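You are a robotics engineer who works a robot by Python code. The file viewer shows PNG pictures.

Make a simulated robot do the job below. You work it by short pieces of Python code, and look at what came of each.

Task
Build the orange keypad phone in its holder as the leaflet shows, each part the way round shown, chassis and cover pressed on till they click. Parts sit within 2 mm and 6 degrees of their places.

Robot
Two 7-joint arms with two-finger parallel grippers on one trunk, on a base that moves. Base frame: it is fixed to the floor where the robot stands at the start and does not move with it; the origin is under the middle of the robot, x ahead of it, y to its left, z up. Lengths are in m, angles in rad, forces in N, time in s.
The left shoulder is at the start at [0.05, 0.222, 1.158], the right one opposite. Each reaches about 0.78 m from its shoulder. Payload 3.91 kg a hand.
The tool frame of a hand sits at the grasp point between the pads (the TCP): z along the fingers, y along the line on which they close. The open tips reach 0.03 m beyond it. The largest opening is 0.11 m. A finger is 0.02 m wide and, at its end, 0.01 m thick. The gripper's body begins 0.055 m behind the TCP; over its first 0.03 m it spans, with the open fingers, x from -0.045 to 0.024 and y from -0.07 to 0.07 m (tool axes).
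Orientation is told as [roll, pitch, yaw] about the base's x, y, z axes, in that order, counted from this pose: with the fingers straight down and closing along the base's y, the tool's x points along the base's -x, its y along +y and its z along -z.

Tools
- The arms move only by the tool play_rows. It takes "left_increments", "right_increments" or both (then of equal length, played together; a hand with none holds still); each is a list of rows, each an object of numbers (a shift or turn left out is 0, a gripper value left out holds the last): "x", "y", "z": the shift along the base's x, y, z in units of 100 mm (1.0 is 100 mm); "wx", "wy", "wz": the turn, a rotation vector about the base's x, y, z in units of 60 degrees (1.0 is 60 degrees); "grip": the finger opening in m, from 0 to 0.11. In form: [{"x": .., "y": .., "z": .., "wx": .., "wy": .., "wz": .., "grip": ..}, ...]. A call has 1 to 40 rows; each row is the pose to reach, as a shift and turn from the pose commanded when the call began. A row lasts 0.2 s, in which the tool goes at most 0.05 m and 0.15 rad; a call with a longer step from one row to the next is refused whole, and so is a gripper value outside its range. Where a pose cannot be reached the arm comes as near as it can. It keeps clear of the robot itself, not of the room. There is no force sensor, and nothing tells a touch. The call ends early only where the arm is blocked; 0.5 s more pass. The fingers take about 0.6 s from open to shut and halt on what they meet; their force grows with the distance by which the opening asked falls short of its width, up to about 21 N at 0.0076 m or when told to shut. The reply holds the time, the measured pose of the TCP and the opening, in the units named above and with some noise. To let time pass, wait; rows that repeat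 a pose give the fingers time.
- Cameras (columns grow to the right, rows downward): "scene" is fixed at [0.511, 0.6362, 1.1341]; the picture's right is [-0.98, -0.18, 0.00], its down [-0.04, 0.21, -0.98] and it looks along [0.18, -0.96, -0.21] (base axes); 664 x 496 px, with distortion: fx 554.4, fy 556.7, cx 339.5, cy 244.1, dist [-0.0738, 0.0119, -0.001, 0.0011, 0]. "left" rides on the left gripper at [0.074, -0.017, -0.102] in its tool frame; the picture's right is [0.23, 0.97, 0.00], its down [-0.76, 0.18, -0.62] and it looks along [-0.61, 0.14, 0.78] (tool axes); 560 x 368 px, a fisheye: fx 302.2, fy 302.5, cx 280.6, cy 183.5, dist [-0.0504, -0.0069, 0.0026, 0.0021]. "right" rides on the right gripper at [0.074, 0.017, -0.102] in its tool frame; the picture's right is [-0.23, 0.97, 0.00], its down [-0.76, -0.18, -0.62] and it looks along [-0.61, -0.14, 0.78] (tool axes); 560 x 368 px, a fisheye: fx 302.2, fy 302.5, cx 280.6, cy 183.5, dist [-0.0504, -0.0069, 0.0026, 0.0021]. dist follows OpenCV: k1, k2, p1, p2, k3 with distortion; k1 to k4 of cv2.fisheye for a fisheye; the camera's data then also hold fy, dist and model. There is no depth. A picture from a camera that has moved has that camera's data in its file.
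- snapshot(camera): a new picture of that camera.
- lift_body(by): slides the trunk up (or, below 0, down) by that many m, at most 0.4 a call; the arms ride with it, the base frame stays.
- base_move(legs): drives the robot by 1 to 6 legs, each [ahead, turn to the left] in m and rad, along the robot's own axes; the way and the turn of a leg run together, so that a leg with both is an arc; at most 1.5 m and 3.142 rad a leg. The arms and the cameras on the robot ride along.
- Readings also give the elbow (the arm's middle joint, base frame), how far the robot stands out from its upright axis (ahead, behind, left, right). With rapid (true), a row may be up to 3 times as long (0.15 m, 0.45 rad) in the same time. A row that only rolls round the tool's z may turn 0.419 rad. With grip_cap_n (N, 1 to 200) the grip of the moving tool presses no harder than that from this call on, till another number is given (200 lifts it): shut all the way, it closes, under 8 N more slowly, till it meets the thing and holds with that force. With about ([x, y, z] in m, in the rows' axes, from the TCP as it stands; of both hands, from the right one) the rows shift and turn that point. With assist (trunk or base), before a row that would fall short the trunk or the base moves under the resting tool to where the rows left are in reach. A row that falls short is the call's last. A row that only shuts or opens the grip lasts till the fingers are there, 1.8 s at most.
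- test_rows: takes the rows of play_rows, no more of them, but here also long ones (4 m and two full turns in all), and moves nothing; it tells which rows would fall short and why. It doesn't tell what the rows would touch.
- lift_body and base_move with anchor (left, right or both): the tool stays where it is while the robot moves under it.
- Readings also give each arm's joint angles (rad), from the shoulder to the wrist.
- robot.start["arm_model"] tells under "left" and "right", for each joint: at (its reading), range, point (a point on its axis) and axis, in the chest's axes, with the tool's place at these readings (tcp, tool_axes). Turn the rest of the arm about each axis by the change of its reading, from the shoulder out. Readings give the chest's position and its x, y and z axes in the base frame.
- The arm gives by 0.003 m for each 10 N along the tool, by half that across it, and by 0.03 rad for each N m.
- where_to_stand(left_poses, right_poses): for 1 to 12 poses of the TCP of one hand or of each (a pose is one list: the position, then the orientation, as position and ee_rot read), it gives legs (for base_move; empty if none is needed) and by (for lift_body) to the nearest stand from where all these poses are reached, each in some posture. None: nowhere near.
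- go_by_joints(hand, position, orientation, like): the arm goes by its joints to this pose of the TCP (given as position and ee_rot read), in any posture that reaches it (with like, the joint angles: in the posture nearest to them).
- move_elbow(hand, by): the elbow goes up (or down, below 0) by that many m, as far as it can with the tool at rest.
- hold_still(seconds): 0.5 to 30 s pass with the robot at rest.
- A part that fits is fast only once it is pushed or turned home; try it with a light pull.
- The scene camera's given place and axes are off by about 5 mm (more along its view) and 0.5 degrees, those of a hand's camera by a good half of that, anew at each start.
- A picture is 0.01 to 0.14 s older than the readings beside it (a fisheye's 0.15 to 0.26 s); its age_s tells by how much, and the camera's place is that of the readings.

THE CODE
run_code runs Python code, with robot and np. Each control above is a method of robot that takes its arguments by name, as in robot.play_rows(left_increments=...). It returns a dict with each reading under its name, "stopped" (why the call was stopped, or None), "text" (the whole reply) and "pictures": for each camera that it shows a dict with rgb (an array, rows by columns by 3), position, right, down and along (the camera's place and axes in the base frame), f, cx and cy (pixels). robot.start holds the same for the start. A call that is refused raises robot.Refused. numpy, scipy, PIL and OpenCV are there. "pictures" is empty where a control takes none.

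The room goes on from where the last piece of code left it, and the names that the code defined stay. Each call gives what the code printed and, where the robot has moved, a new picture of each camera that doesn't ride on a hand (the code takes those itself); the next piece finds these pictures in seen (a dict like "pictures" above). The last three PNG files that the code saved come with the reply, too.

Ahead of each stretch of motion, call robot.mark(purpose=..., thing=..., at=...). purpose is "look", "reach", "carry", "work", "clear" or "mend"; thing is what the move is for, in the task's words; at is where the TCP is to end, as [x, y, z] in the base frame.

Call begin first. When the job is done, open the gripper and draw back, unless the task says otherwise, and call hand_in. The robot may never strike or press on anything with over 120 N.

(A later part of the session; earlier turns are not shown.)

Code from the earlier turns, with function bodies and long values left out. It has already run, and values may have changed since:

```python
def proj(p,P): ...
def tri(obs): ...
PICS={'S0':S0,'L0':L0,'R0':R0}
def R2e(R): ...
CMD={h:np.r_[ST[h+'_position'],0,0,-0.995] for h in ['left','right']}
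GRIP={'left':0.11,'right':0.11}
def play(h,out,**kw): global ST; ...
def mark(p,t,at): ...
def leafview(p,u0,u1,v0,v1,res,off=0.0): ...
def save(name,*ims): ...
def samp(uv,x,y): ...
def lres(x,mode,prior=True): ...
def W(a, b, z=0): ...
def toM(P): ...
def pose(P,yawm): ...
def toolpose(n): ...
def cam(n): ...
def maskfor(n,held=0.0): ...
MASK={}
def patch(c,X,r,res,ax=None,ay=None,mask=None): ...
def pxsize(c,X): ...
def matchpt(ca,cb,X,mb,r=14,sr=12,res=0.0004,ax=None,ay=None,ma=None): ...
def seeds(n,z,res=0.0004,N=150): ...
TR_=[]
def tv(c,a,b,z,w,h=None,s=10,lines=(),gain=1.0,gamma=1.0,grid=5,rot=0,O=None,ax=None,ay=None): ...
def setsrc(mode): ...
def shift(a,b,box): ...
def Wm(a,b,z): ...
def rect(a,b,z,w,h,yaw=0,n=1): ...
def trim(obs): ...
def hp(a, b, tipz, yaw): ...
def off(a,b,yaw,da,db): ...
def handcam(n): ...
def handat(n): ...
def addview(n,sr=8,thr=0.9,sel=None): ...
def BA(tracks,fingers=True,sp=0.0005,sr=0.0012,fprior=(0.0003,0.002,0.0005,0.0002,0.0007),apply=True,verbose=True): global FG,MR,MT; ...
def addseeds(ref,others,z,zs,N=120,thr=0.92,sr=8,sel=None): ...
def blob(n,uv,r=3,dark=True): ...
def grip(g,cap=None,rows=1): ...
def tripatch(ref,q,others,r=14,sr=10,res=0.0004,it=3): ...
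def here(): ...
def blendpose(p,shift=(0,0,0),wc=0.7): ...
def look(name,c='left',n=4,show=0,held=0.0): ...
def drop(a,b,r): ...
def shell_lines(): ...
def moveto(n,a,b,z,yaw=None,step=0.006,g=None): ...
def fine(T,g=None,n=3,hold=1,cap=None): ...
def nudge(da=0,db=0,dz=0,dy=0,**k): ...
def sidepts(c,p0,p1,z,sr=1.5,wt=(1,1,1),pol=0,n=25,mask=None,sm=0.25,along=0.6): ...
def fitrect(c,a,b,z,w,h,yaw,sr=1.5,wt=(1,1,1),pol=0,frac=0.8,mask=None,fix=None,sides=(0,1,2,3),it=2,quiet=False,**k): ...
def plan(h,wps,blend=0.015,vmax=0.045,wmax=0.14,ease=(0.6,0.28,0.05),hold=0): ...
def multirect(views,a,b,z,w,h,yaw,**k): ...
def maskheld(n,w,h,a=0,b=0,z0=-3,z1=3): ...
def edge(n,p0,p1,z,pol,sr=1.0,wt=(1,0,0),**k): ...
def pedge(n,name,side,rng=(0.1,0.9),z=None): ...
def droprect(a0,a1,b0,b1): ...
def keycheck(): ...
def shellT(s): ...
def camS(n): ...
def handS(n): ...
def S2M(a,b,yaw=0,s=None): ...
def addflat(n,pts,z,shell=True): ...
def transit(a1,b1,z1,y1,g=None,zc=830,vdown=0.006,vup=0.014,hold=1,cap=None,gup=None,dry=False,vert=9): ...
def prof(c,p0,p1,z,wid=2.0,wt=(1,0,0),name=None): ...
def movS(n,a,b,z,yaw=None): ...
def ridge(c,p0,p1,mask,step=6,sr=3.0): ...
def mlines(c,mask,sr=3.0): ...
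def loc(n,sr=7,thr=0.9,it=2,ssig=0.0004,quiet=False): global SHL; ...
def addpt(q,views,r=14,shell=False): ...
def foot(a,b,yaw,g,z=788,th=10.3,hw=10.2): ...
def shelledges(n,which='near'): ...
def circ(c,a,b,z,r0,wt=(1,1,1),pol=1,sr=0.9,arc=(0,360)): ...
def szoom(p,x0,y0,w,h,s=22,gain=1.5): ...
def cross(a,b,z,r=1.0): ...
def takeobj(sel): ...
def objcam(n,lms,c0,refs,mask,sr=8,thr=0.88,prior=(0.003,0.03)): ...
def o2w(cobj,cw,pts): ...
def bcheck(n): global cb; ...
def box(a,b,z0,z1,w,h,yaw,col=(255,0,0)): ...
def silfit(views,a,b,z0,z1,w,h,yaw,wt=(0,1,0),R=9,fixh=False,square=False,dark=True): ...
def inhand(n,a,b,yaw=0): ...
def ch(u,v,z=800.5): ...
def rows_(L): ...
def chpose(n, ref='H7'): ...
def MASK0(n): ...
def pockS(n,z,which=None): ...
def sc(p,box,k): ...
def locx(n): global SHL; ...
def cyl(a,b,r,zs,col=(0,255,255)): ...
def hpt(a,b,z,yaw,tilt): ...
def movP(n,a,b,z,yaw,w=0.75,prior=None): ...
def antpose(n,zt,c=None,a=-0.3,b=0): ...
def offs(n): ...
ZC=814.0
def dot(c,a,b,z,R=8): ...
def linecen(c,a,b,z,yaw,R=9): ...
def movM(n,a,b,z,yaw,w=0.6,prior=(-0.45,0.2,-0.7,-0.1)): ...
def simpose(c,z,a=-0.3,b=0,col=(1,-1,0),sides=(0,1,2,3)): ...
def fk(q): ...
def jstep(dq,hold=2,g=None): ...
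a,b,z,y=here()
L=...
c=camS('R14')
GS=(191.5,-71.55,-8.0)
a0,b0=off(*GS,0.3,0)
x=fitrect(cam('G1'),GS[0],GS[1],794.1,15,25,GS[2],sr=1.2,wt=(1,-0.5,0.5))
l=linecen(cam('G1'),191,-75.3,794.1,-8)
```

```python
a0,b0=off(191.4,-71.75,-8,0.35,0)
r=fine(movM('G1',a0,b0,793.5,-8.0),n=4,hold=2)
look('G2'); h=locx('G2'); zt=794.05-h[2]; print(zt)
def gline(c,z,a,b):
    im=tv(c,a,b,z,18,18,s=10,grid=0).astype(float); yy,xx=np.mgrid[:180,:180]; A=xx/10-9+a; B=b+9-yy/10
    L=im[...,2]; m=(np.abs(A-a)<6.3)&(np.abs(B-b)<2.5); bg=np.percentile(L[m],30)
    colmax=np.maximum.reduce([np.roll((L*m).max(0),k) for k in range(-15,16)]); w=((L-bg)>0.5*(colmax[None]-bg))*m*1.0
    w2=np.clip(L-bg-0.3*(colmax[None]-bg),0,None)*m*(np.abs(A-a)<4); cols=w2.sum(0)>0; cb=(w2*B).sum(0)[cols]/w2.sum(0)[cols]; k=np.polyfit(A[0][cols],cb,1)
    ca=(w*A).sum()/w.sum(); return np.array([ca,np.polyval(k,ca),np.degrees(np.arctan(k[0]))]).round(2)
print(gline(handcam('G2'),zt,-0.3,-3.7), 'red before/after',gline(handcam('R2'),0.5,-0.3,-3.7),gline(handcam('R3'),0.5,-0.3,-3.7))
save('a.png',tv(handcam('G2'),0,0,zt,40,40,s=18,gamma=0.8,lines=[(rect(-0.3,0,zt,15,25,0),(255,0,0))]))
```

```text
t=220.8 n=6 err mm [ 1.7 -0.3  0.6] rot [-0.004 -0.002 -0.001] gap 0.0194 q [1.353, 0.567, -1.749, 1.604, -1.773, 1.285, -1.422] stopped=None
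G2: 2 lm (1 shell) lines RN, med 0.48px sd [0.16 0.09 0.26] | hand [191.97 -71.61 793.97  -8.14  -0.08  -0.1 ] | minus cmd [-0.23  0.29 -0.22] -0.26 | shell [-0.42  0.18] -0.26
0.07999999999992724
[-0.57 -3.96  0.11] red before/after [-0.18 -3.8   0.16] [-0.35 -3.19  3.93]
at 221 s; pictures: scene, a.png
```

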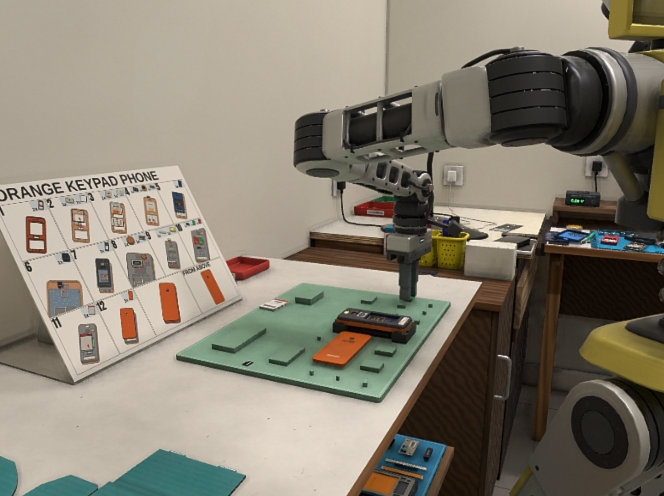

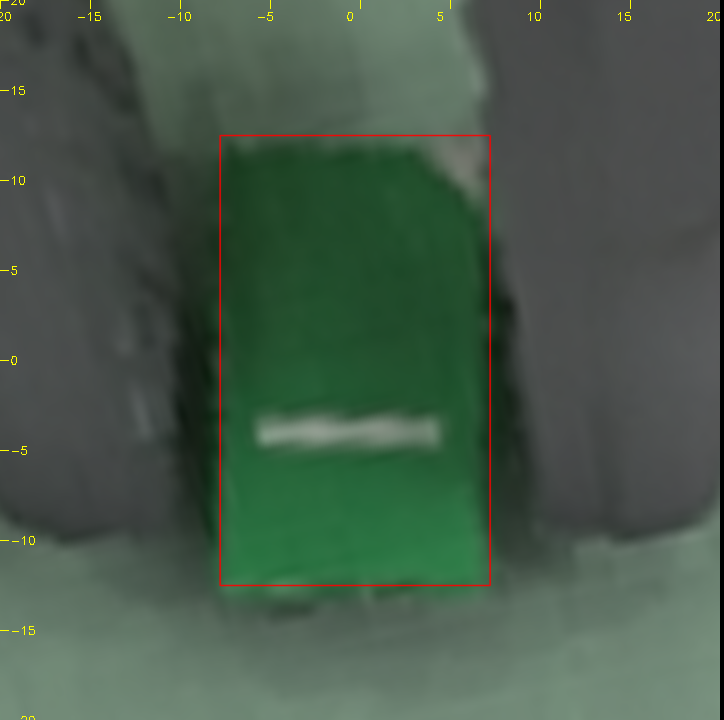

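```python
r=grip(0.0128,cap=2.2,rows=3)
look('G3',held=0.014); h=locx('G3')
print(gline(handcam('G3'),zt,-0.3,-3.7))
save('a.png',*[tv(handcam(n),0,0,zt,40,40,s=18,gamma=0.8,lines=[(rect(-0.3,0,zt,15,25,0),(255,0,0))]) for n in ['G2','G3']])
```

```text
t=222.0 n=3 err mm [ 1.6 -0.3  0.6] rot [-0.004 -0.002 -0.001] gap 0.0148 q [1.353, 0.567, -1.749, 1.604, -1.773, 1.285, -1.422] stopped=None
G3: 2 lm (1 shell) lines RN, med 0.55px sd [0.16 0.09 0.26] | hand [191.99 -71.68 793.96  -8.15  -0.09  -0.1 ] | minus cmd [-0.21  0.22 -0.23] -0.27 | shell [-0.42  0.18] -0.26
[-0.15 -3.9   0.16]
at 222 s; pictures: scene, a.png
```

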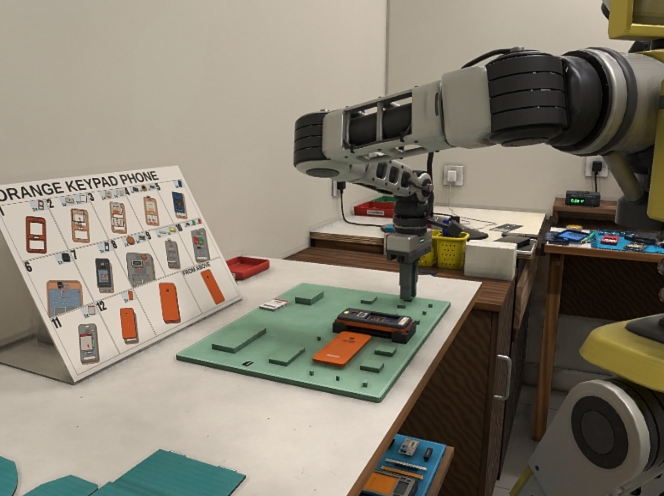

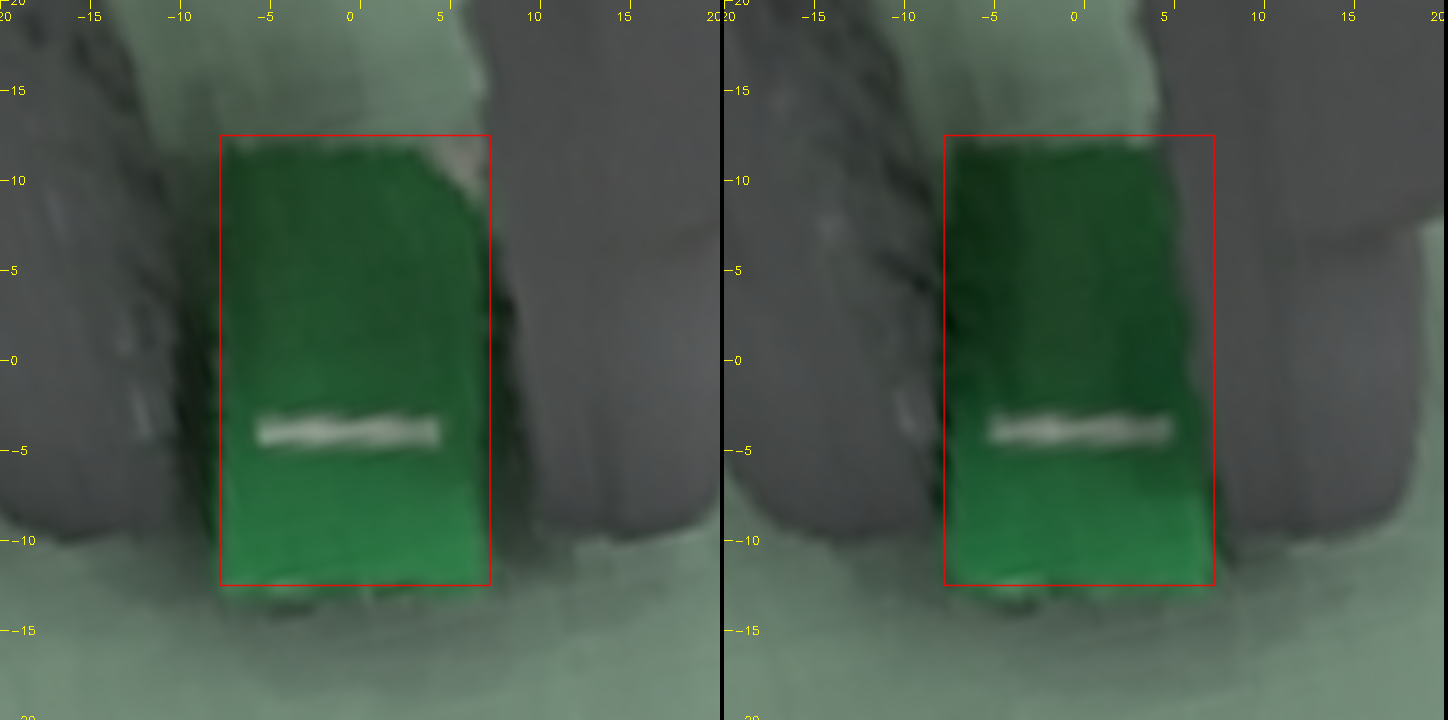

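```python
drop(191.4,-72,17)
a1,b1,y1=S2M(14.8,-67.45,0.1)
mark('carry','green SIM',hp(a1,b1,815.5,y1))
r=transit(a1+0.5,b1-0.1,824,y1,zc=830,vert=3,hold=2)
look('G4',show=2.5,held=0.015); h=loc('G4'); print(handS('G4'))
print(gline(handcam('G4'),zt,-0.3,-3.7))
def chk(n):
    c=camS(n); print('  mem',fitrect(c,6.3,-93.7,808.4,17.5,13.6,0,sr=0.8,wt=(1,1,0),quiet=True).round(2),'(ref 6.31 -93.66)'); antpose(n,ZC,c,6.3,-117.58)
chk('G4')
```

```text
t=224.5 n=12 err mm [ 1.  -0.4  1.3] rot [ 0.002 -0.001 -0.002] gap 0.0148 q [1.365, 1.183, -1.778, 2.185, -1.873, 1.297, -1.316] stopped=None
G4: 23 lm (4 shell) lines RN, med 0.17px sd [0.08 0.09 0.05] | hand [ 14.53 -67.29 823.21  -0.27   0.09  -0.01] | minus cmd [-0.34  0.12 -0.79] -0.11 | shell [-0.5   0.15] -0.31
[ 15.04 -67.4  823.21   0.04   0.09  -0.01]
[-0.09 -3.89  0.35]
  mem [  6.35 -93.72  17.59  13.61   0.62] (ref 6.31 -93.66)
G4 a,b,len,step [   6.26 -117.49   29.9     4.94]
at 225 s; pictures: scene, G4.png
```

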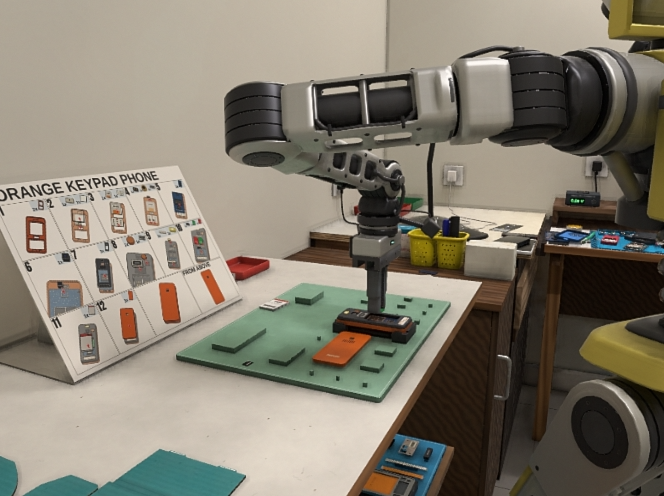

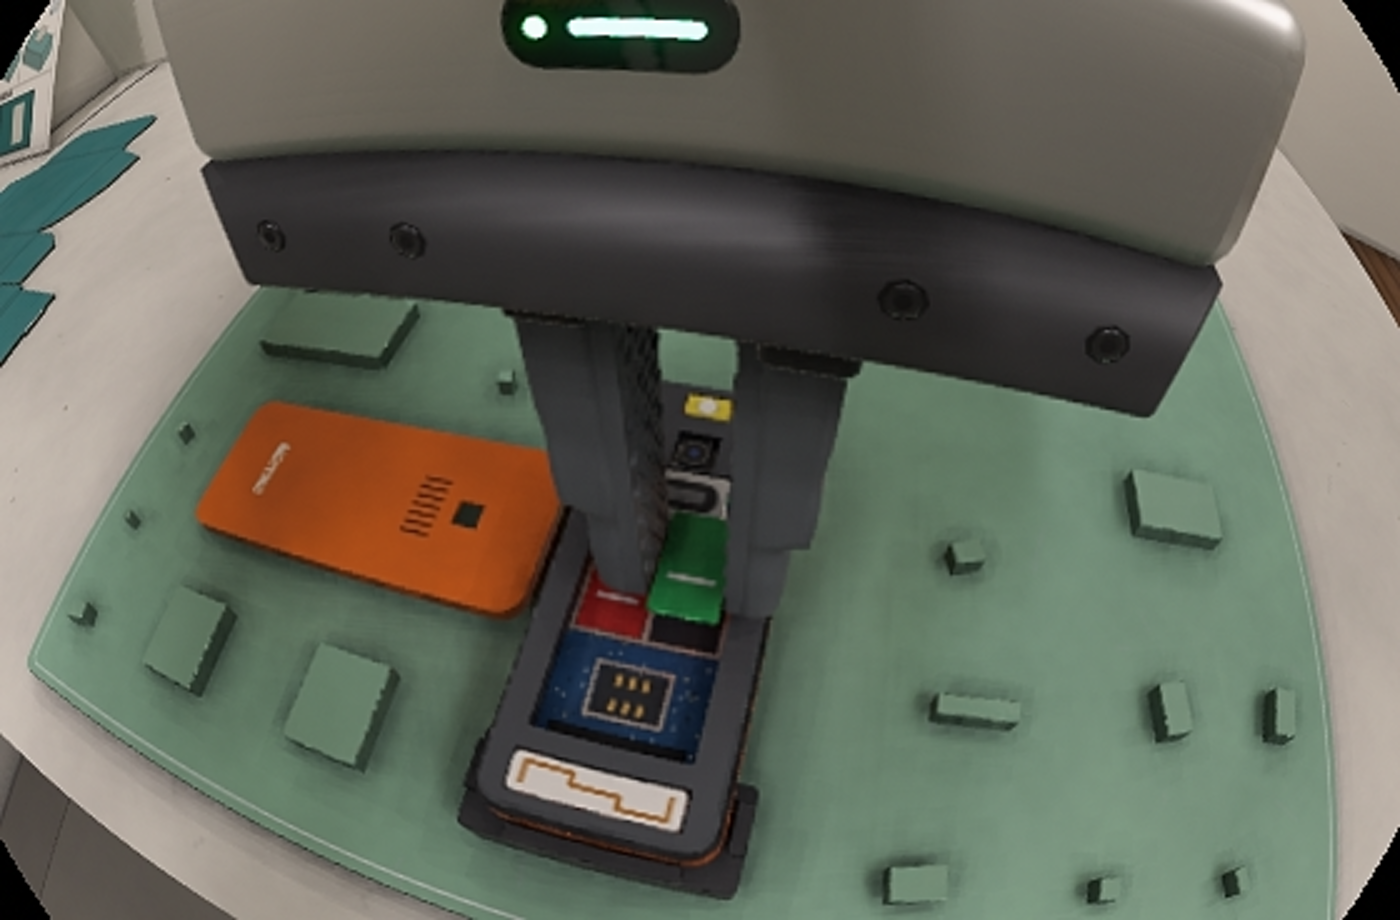

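```python
c=camS('G4'); prof(c,(2,-78),(12,-78),808.4,3,(1,1,1),' divider'); prof(c,(18,-78),(26,-78),808.4,3,(1,1,1),' right'); prof(c,(14,-85),(14,-76),808.4,8,(1,1,0),' sim near'); print(dot(c,6.4,-15.8,ZC),dot(camS('R14'),6.4,-15.8,ZC))
r=fine(movP('G4',14.72,-67.5,815.6,0.2,w=0.55,prior=(-0.4,0.05,-0.7,-0.1)),n=5,hold=3)
look('G5',held=0.015); h=loc('G5'); print(handS('G5')); print(gline(handcam('G5'),zt,-0.3,-3.7)); chk('G5')
c=camS('G5'); prof(c,(2,-78),(9,-78),808.4,3,(1,1,1),' divider')
```

```text
divider 5.70(+186) 7.10(-206)
 right 22.40(+148) 23.40(-50)
 sim near -81.60(+140) -80.40(-150)
[  6.17 -15.55   4.64] [  6.4  -15.74  17.85]
t=226.2 n=8 err mm [ 0.6  0.3 -1.3] rot [ 0.002 -0.001 -0.005] gap 0.0148 q [1.347, 1.178, -1.785, 2.175, -1.89, 1.281, -1.314] stopped=None
G5: 25 lm (4 shell) lines RN, med 0.20px sd [0.08 0.09 0.05] | hand [ 14.11 -67.64 815.53  -0.31   0.09  -0.02] | minus cmd [-0.47 -0.17 -0.81] -0.31 | shell [-0.55  0.08] -0.31
[ 14.66 -67.67 815.53   0.     0.09  -0.02]
[-0.1  -3.89  0.26]
  mem [  6.36 -93.73  17.59  13.63   0.13] (ref 6.31 -93.66)
G5 a,b,len,step [   6.25 -117.49   29.93    4.96]
 divider 5.75(+141) 6.90(-117)
at 226 s; pictures: scene
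```

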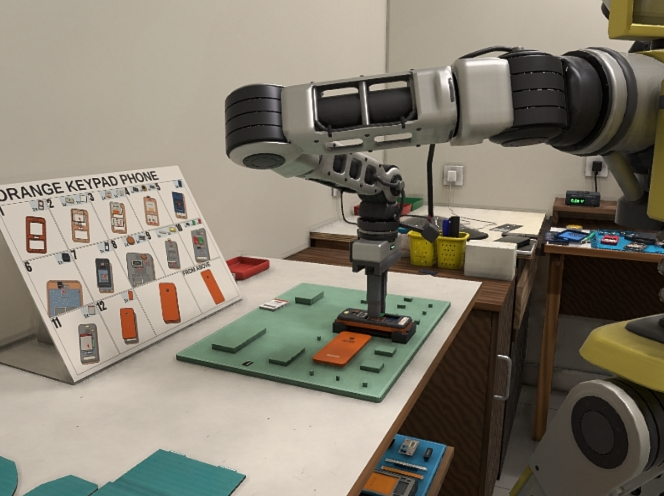

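```python
mark('clear','green SIM',CMD['left'])
r=grip(0.019,rows=3)
look('G6'); h=loc('G6'); print(handS('G6'))
c=camS('G6'); print(gline(c,808.2,14.6,-71.4)); fitrect(c,14.6,-67.7,808.2,15,25,0,sr=1.2,wt=(-1,1,0),frac=0.6)
save('a.png',tv(c,12,-70,808.2,40,44,s=20,gamma=0.6,gain=1.4,lines=[(rect(14.64,-67.67,808.4,15.8,25.8,0),(0,255,255))]),tv(c,12,-70,808.2,40,44,s=20,gamma=0.6,gain=1.4))
```

```text
t=227.2 n=3 err mm [ 0.7  0.3 -1.2] rot [ 0.002 -0.001 -0.005] gap 0.0194 q [1.347, 1.178, -1.785, 2.175, -1.89, 1.281, -1.314] stopped=None
G6: 22 lm (4 shell) lines RN, med 0.18px sd [0.08 0.09 0.05] | hand [ 14.2  -67.53 815.68  -0.31   0.08  -0.02] | minus cmd [-0.38 -0.06 -0.66] -0.31 | shell [-0.56  0.11] -0.27
[ 14.76 -67.6  815.68  -0.04   0.08  -0.02]
[ 14.3  -71.69   0.49]
rect [ 14.63 -67.96  14.72  24.49   0.39] z 808.2 n [25 25 24 25] mad 0.06
at 227 s; pictures: scene, a.png
```

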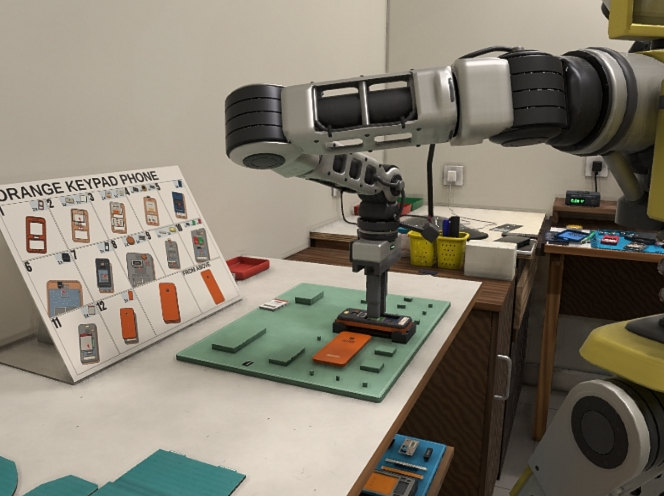

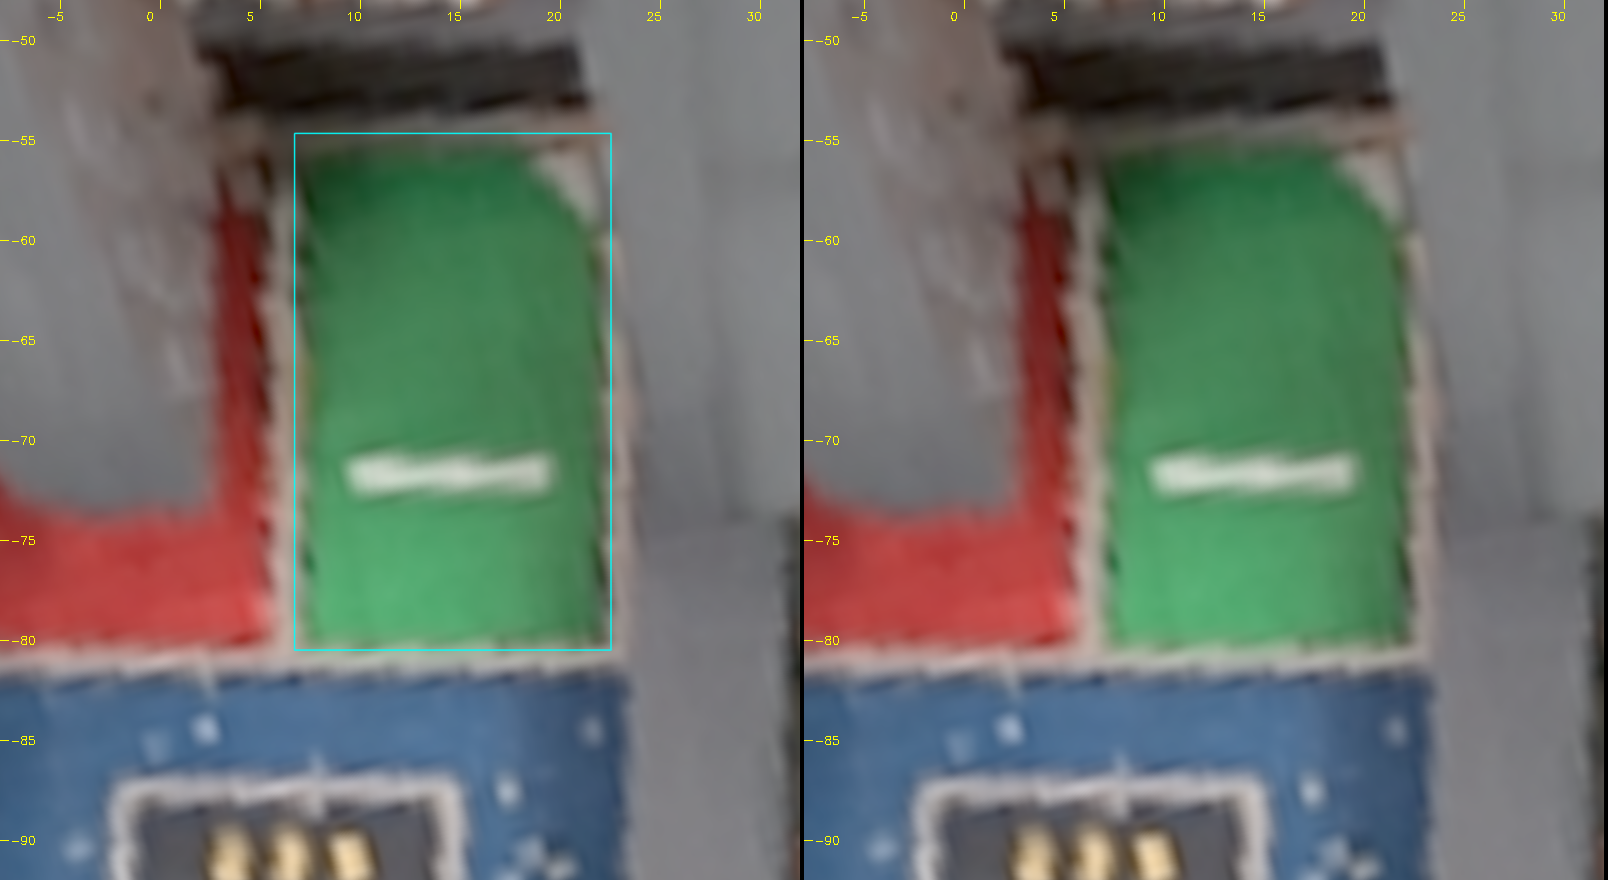

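```python
for t in TR_:
    if t.get('shell') and not t.get('gone'):
        p=toM(t['X'])*1000
        if -81<p[1]<-54: t['gone']=True
addflat('G6',[(9.7,-71.7),(19.2,-71.7)],808.15); addflat('R14',[(-7,-71.6),(2.7,-71.6)],808.15); addflat('G4',[(6.17,-15.55)],ZC)
ims=[tv(cam(n),-186,58,787.1,34,30,s=15,gamma=0.6) for n in ['F1','F2','B1','N1','N2','H1']]
save('a.png',np.vstack([np.hstack(ims[:3]),np.hstack(ims[3:])]))
im=leafview(PICS['LC'],0.33,0.42,0.095,0.185,0.0001); save('b.png',im)
```

```text
at 227 s; pictures: a.png, b.png
```

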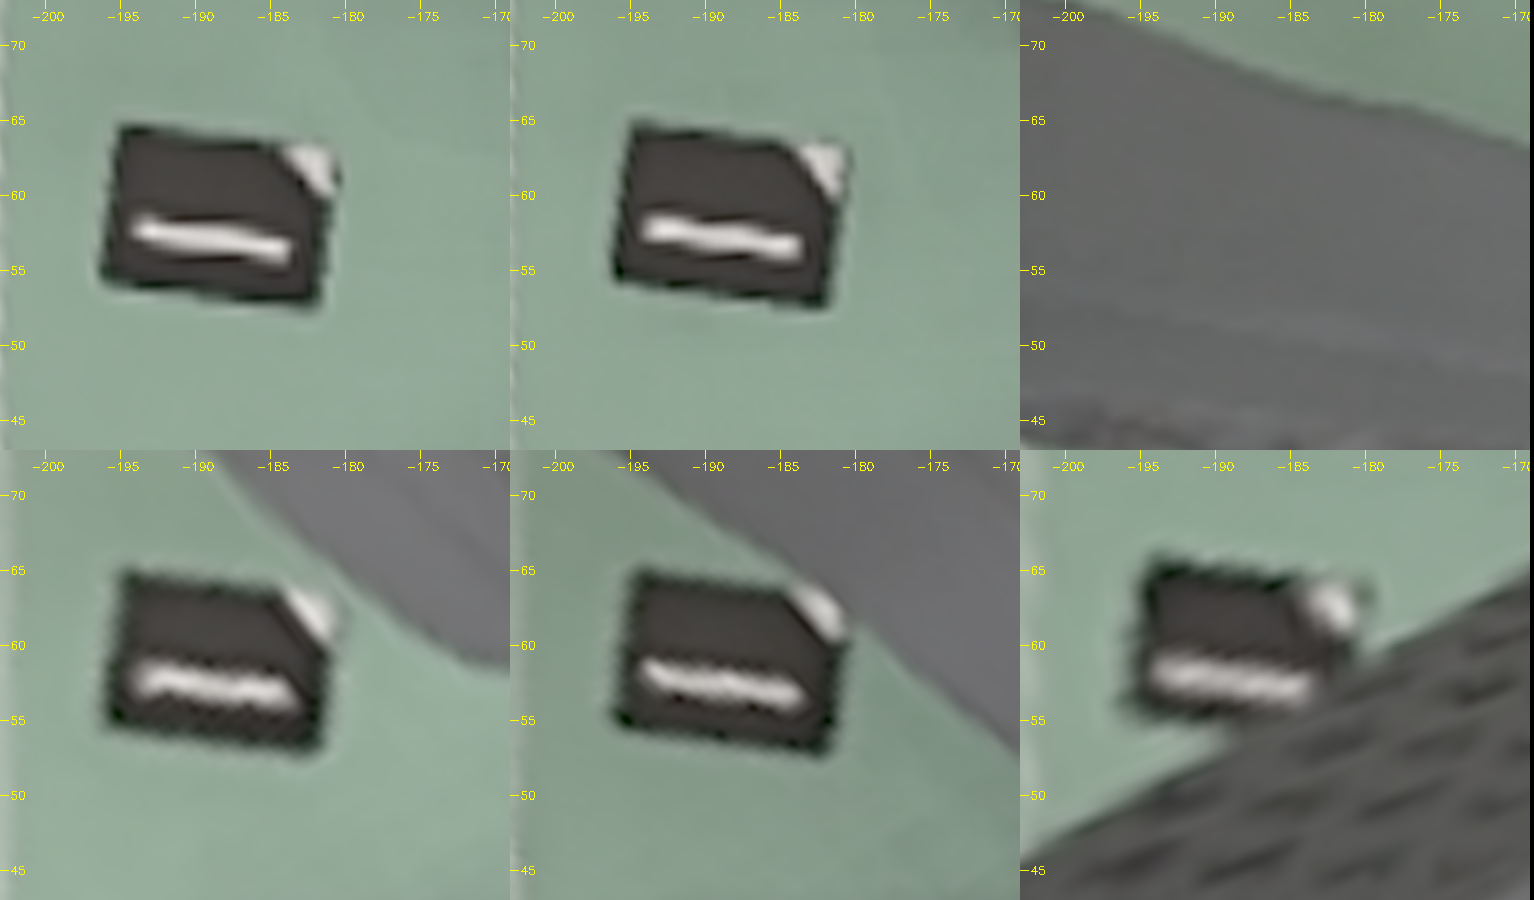

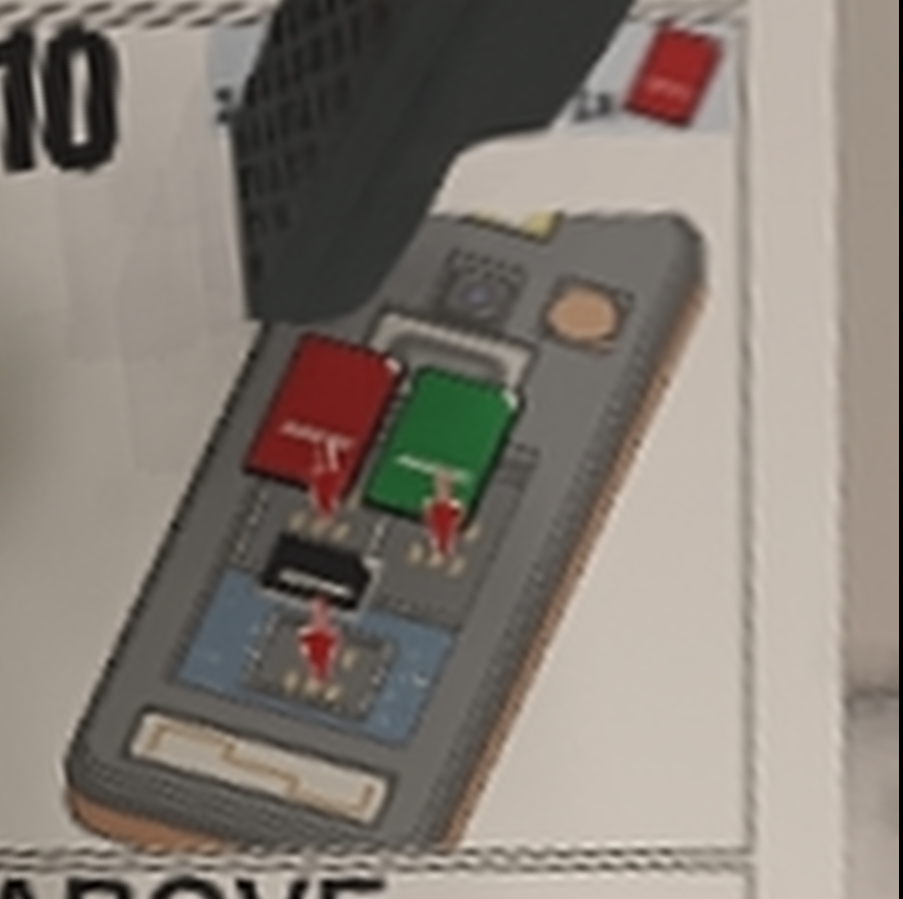

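```python
obs=[]
for n in ['F1','F2','N1','N2','H1']:
    c=cam(n); x=linecen(c,-188.8,57.2,787.1,-7.5); obs.append((c,proj(c,Wm(x[0],x[1],787.1))[0])); print(x.round(2))
X,e=tri(obs); print(toM(X)*1000,np.round(e,1).tolist())
x=fitrect(cam('F2'),-188.5,58.7,787.1,15,11,-7.5,sr=1.0,frac=0.5)
MC=(x[0],x[1],-7.6); a0,b0=off(*MC,0.3,0)
print(transit(a0,b0,796,-7.6,g=0.0195,zc=828,dry=True))
mark('reach','memory card',hp(a0,b0,787.4,-7.6))
r=transit(a0+0.4,b0-0.1,796,-7.6,g=0.0195,zc=828,hold=2)
look('Y1',show=2.5); h=locx('Y1')
x=fitrect(cam('Y1'),MC[0],MC[1],787.1,15,11,-7.5,sr=1.0,frac=0.5); print(inhand('Y1',x[0],x[1],x[4]))
```

```text
[-188.84   57.08   -7.42]
[-188.96   57.23   -7.87]
[-188.76   57.33   -7.06]
[-188.92   57.41   -8.44]
[-188.67   57.66   -7.33]
[-189.03721341   57.43019086  786.7279738 ] [[0.1, 0.3], [-0.1, 0.0], [0.1, -0.0], [-0.0, -0.3], [0.0, 0.0]]
rect [-188.4    58.63   15.03   10.97   -8.1 ] z 787.1 n [25 25 25 25] mad 0.05
12 rows: every row is in reach
{'stopped': None, 'text': 'every row is in reach', 'every row is in reach': '', 'pictures': {}}
t=230.1 n=14 err mm [ 0.5 -0.4  0.2] rot [-0.001  0.001 -0.001] gap 0.0194 q [1.26, 1.707, -1.782, 1.864, -1.688, 1.065, -2.316] stopped=None
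Y1: 8 lm (0 shell) lines L, med 0.24px sd [0.43 0.17 0.28] | hand [-187.29   58.42  795.2    -7.8     0.      0.05] | minus cmd [ 0.41 -0.07 -0.8 ] -0.2 | shell [-0.56  0.11] -0.27
rect [-188.63   58.66   14.78   11.1    -7.86] z 787.1 n [25 23 25 25] mad 0.08
[-1.36  0.05 -0.06]
at 230 s; pictures: scene, Y1.png
```

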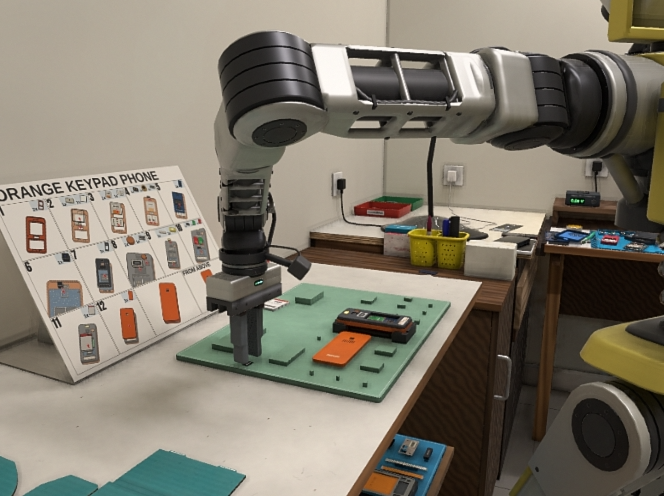

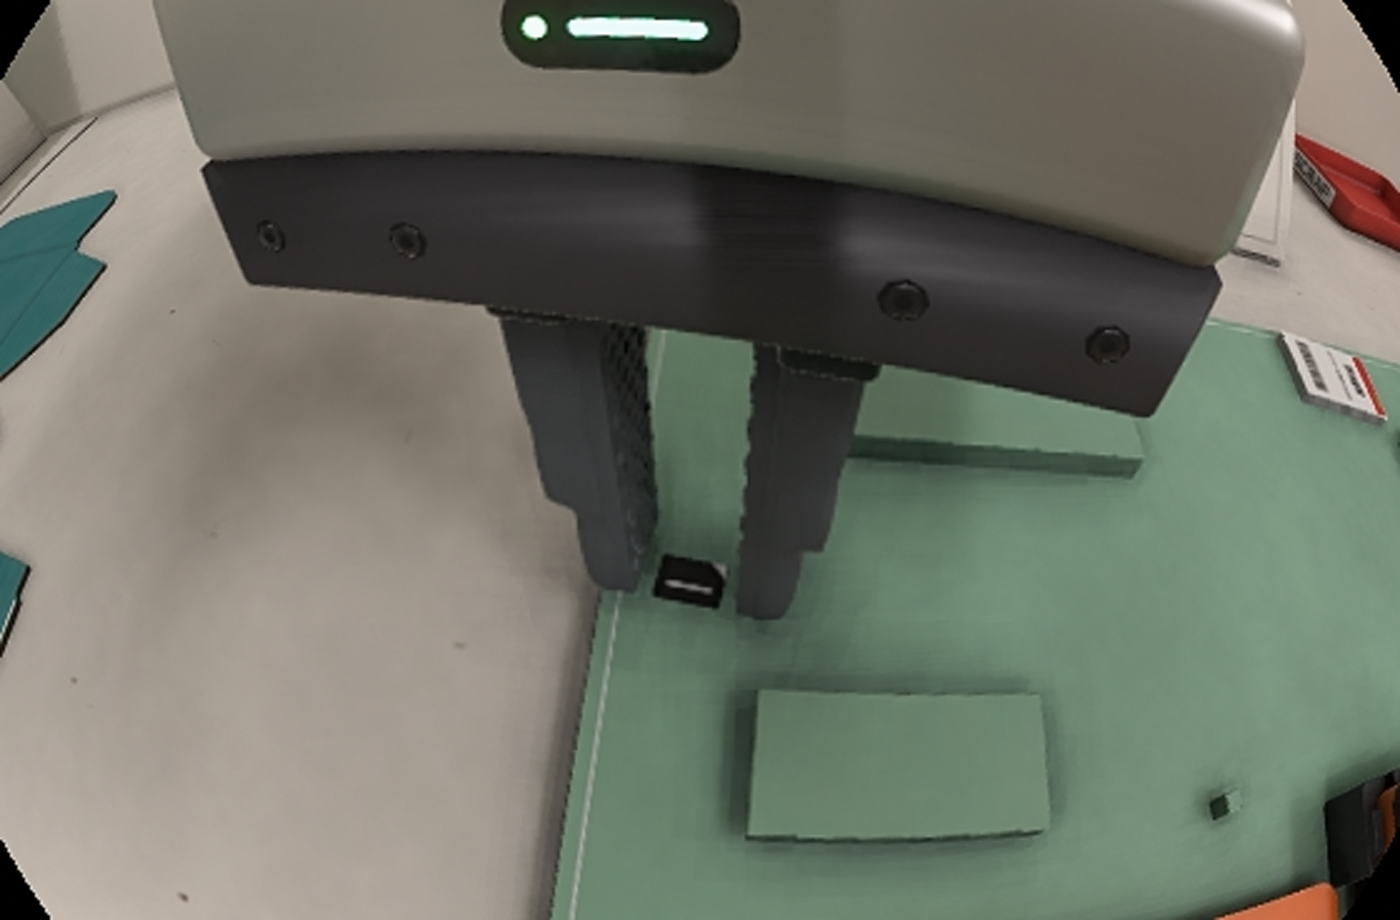

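```python
a0,b0=off(x[0],x[1],-7.8,0.25,0)
r=fine(moveto('Y1',a0+0.15,b0,786.9,-7.8),n=5,hold=3)
look('Y2'); h=locx('Y2'); zt=786.95-h[2]; print(zt)
x=fitrect(handcam('Y2'),-0.3,0,zt,15,11,0,sr=1.0,frac=0.5); print(gline(handcam('Y2'),zt,-0.3,-1.5))
save('a.png',tv(handcam('Y2'),0,0,zt,40,30,s=22,gamma=0.7,lines=[(rect(-0.3,0,zt,15,11,0),(255,0,0))]))
```

```text
t=231.8 n=8 err mm [ 2.  -0.1 -0.9] rot [-0.001  0.001 -0.001] gap 0.0194 q [1.246, 1.695, -1.796, 1.848, -1.689, 1.037, -2.318] stopped=None
Y2: 7 lm (0 shell) lines L, med 0.29px sd [0.44 0.17 0.28] | hand [-188.48   58.97  787.13   -7.87   -0.03    0.04] | minus cmd [ 0.16  0.28 -0.57] -0.27 | shell [-0.56  0.11] -0.27
-0.17999999999994998
rect [-0.08 -0.02 14.84 11.1   0.59] z -0.17999999999994998 n [25 24 25 25] mad 0.08
[ 0.06 -1.39  0.27]
at 232 s; pictures: scene, a.png
```

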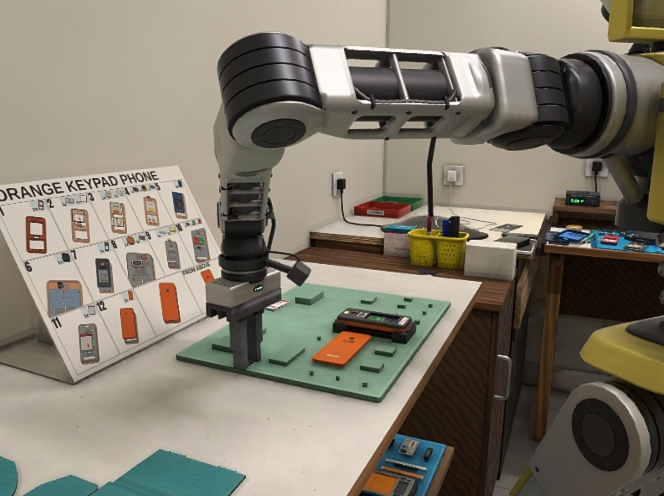

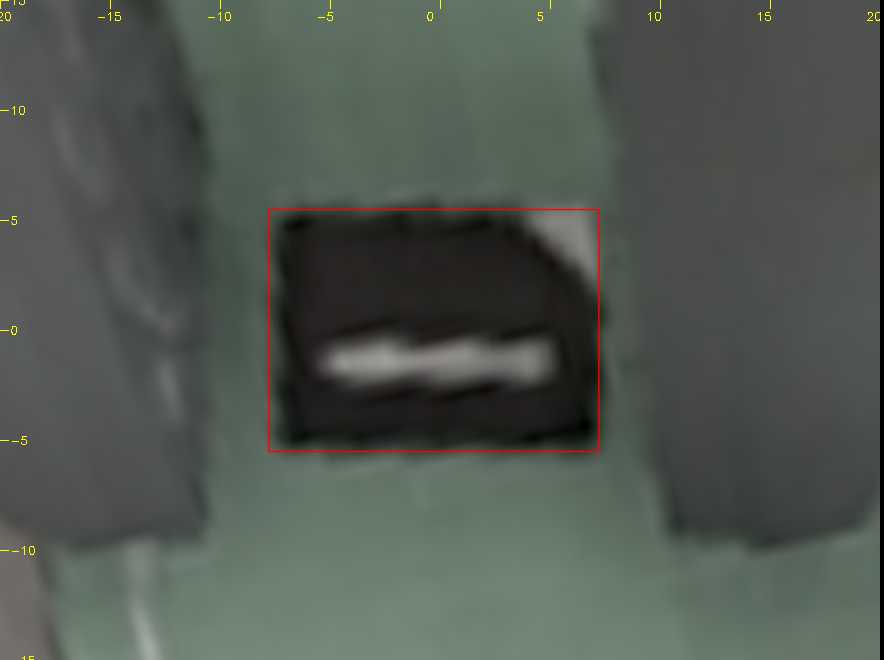

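```python
a,b,z,y=here()
r=play('left',rows_([(a,b,z-0.3,y,0.0128)]*4),grip_cap_n=2.5)
look('Y3',held=0.008); h=locx('Y3')
print(gline(handcam('Y3'),zt,-0.3,-1.5))
save('a.png',*[tv(handcam(n),0,0,zt,34,30,s=22,gamma=0.7,lines=[(rect(-0.3,0,zt,15,11,0),(255,0,0))]) for n in ['Y2','Y3']])
```

```text
t=233.0 n=4 err mm [ 2.1 -0.1 -0.6] rot [-0.001 -0.001 -0.001] gap 0.0148 q [1.246, 1.696, -1.796, 1.848, -1.691, 1.035, -2.316] stopped=None
Y3: 7 lm (0 shell) lines L, med 0.22px sd [0.44 0.17 0.28] | hand [-188.51   59.06  787.09   -7.86   -0.03   -0.03] | minus cmd [ 0.13  0.37 -0.31] -0.26 | shell [-0.56  0.11] -0.27
[-0.07 -1.49  0.12]
at 233 s; pictures: scene, a.png
```

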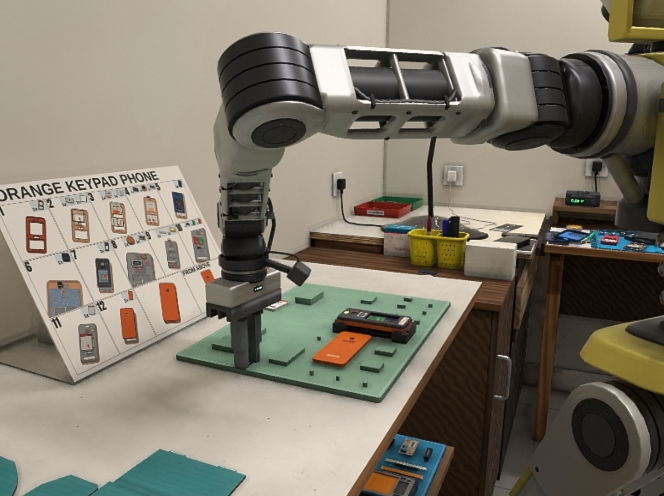

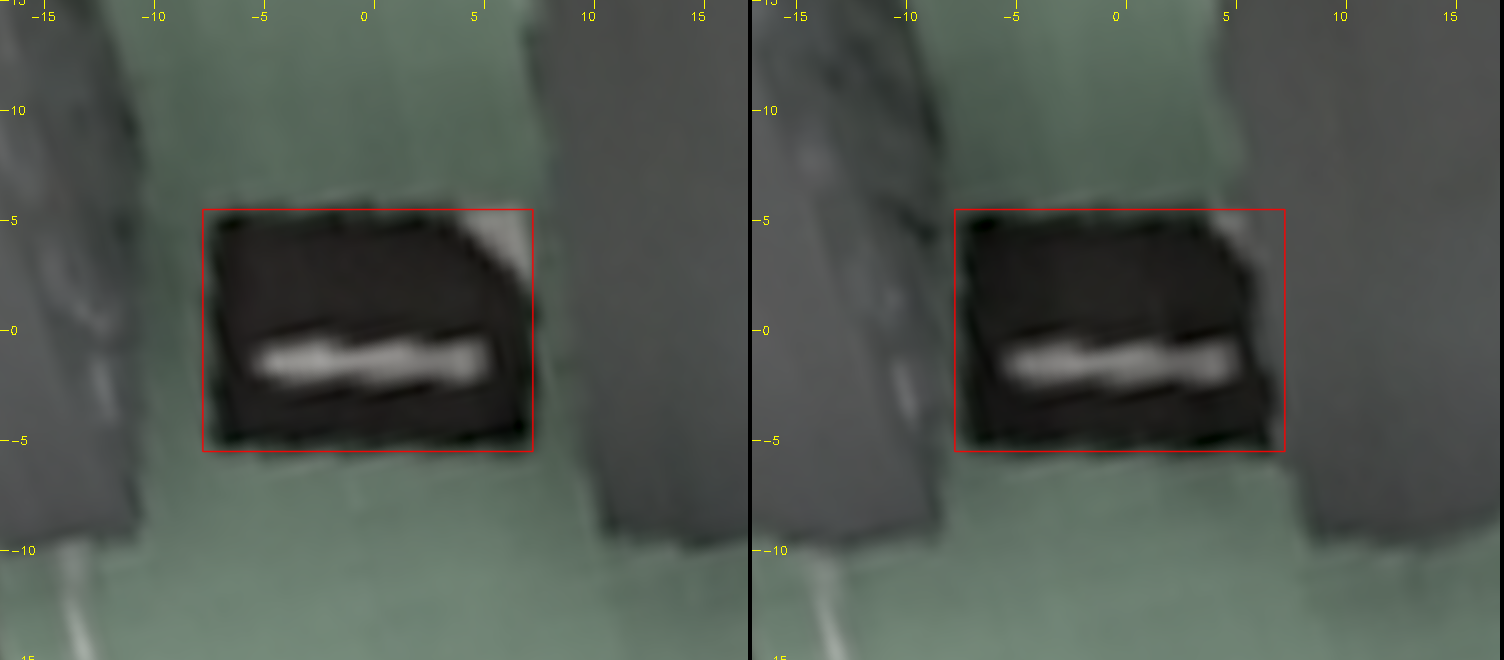

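```python
drop(-188.5,58.7,12)
a1,b1,y1=S2M(6.4,-93.7,0.0)
mark('carry','memory card',hp(a1,b1,815.5,y1))
a,b,z,y=here(); g=GRIP['left']
r=play('left',rows_([(a,b,z+2,y,g),(a,b,z+6,y,g),(a,b,z+11,y,g),(a,b,z+13,y,g)]))
look('Y4',held=0.008); print(gline(handcam('Y4'),zt,-0.3,-1.5))
save('a.png',tv(handcam('Y4'),0,0,zt,34,30,s=22,gamma=0.7,lines=[(rect(-0.3,0,zt,15,11,0),(255,0,0))]))
```

```text
t=234.1 n=4 err mm [ 0.6  0.6 -0.2] rot [ 0.001  0.002 -0.002] gap 0.0148 q [1.257, 1.717, -1.768, 1.869, -1.684, 1.073, -2.323] stopped=None
[-0.1  -1.49  0.06]
at 234 s; pictures: scene, a.png
```

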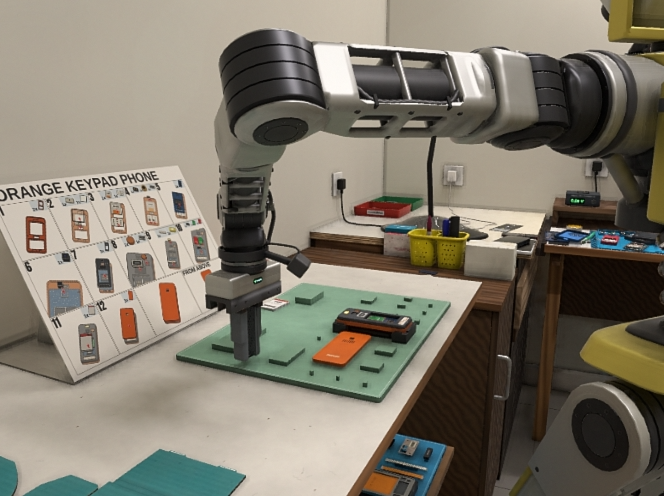

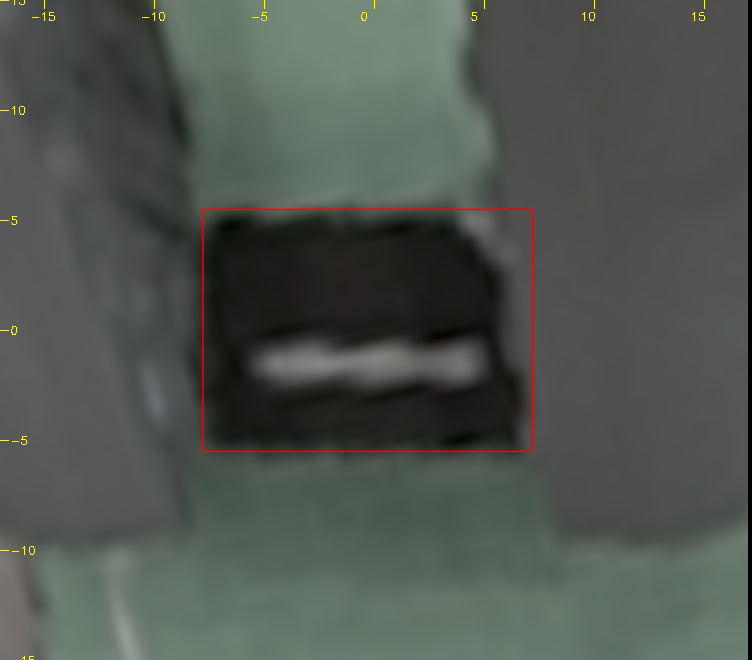

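```python
a1,b1,y1=S2M(6.45,-93.7,0.05)
r=transit(a1+0.4,b1-0.05,824,y1,zc=830,vert=3,hold=2)
look('Y5',show=2.5,held=0.008); h=loc('Y5'); print(handS('Y5'))
print(gline(handcam('Y5'),zt,-0.3,-1.5)); c=camS('Y5'); antpose('Y5',ZC,c,6.3,-117.58)
prof(c,(6.3,-103),(6.3,-97),808.4,10,(1,1,0),' mem near'); prof(c,(-5,-98),(18,-98),808.4,1.5,(1,1,0),' mem a')
save('a.png',tv(c,6,-85,808.2,50,60,s=14,gamma=0.6,gain=1.4,lines=[(rect(6.31,-93.66,808.4,15.8,11.8,0),(0,255,255))]))
```

```text
t=237.0 n=14 err mm [ 0.8  0.3 -1.5] rot [0.001 0.003 0.   ] gap 0.0148 q [1.319, 1.199, -1.77, 2.278, -1.927, 1.307, -1.234] stopped=None
Y5: 16 lm (2 shell) lines RN, med 0.19px sd [0.08 0.13 0.07] | hand [  4.92 -94.12 822.38  -0.4   -0.01   0.13] | minus cmd [-1.24 -0.48 -1.62] -0.18 | shell [-0.83  0.11] -0.08
[  5.78 -94.23 822.38  -0.32  -0.01   0.13]
[-0.04 -1.52  0.06]
Y5 a,b,len,step [   6.3  -117.64   29.91    5.04]
 mem near -100.70(+106) -99.60(-112) -98.45(+27)
 mem a -2.30(+92) -1.05(-90) 3.20(+108) 4.15(-105) 5.95(+94) 7.30(-93) 8.75(+95) 10.25(-131) 14.15(+122) 15.40(-96)
at 237 s; pictures: scene, Y5.png, a.png
```

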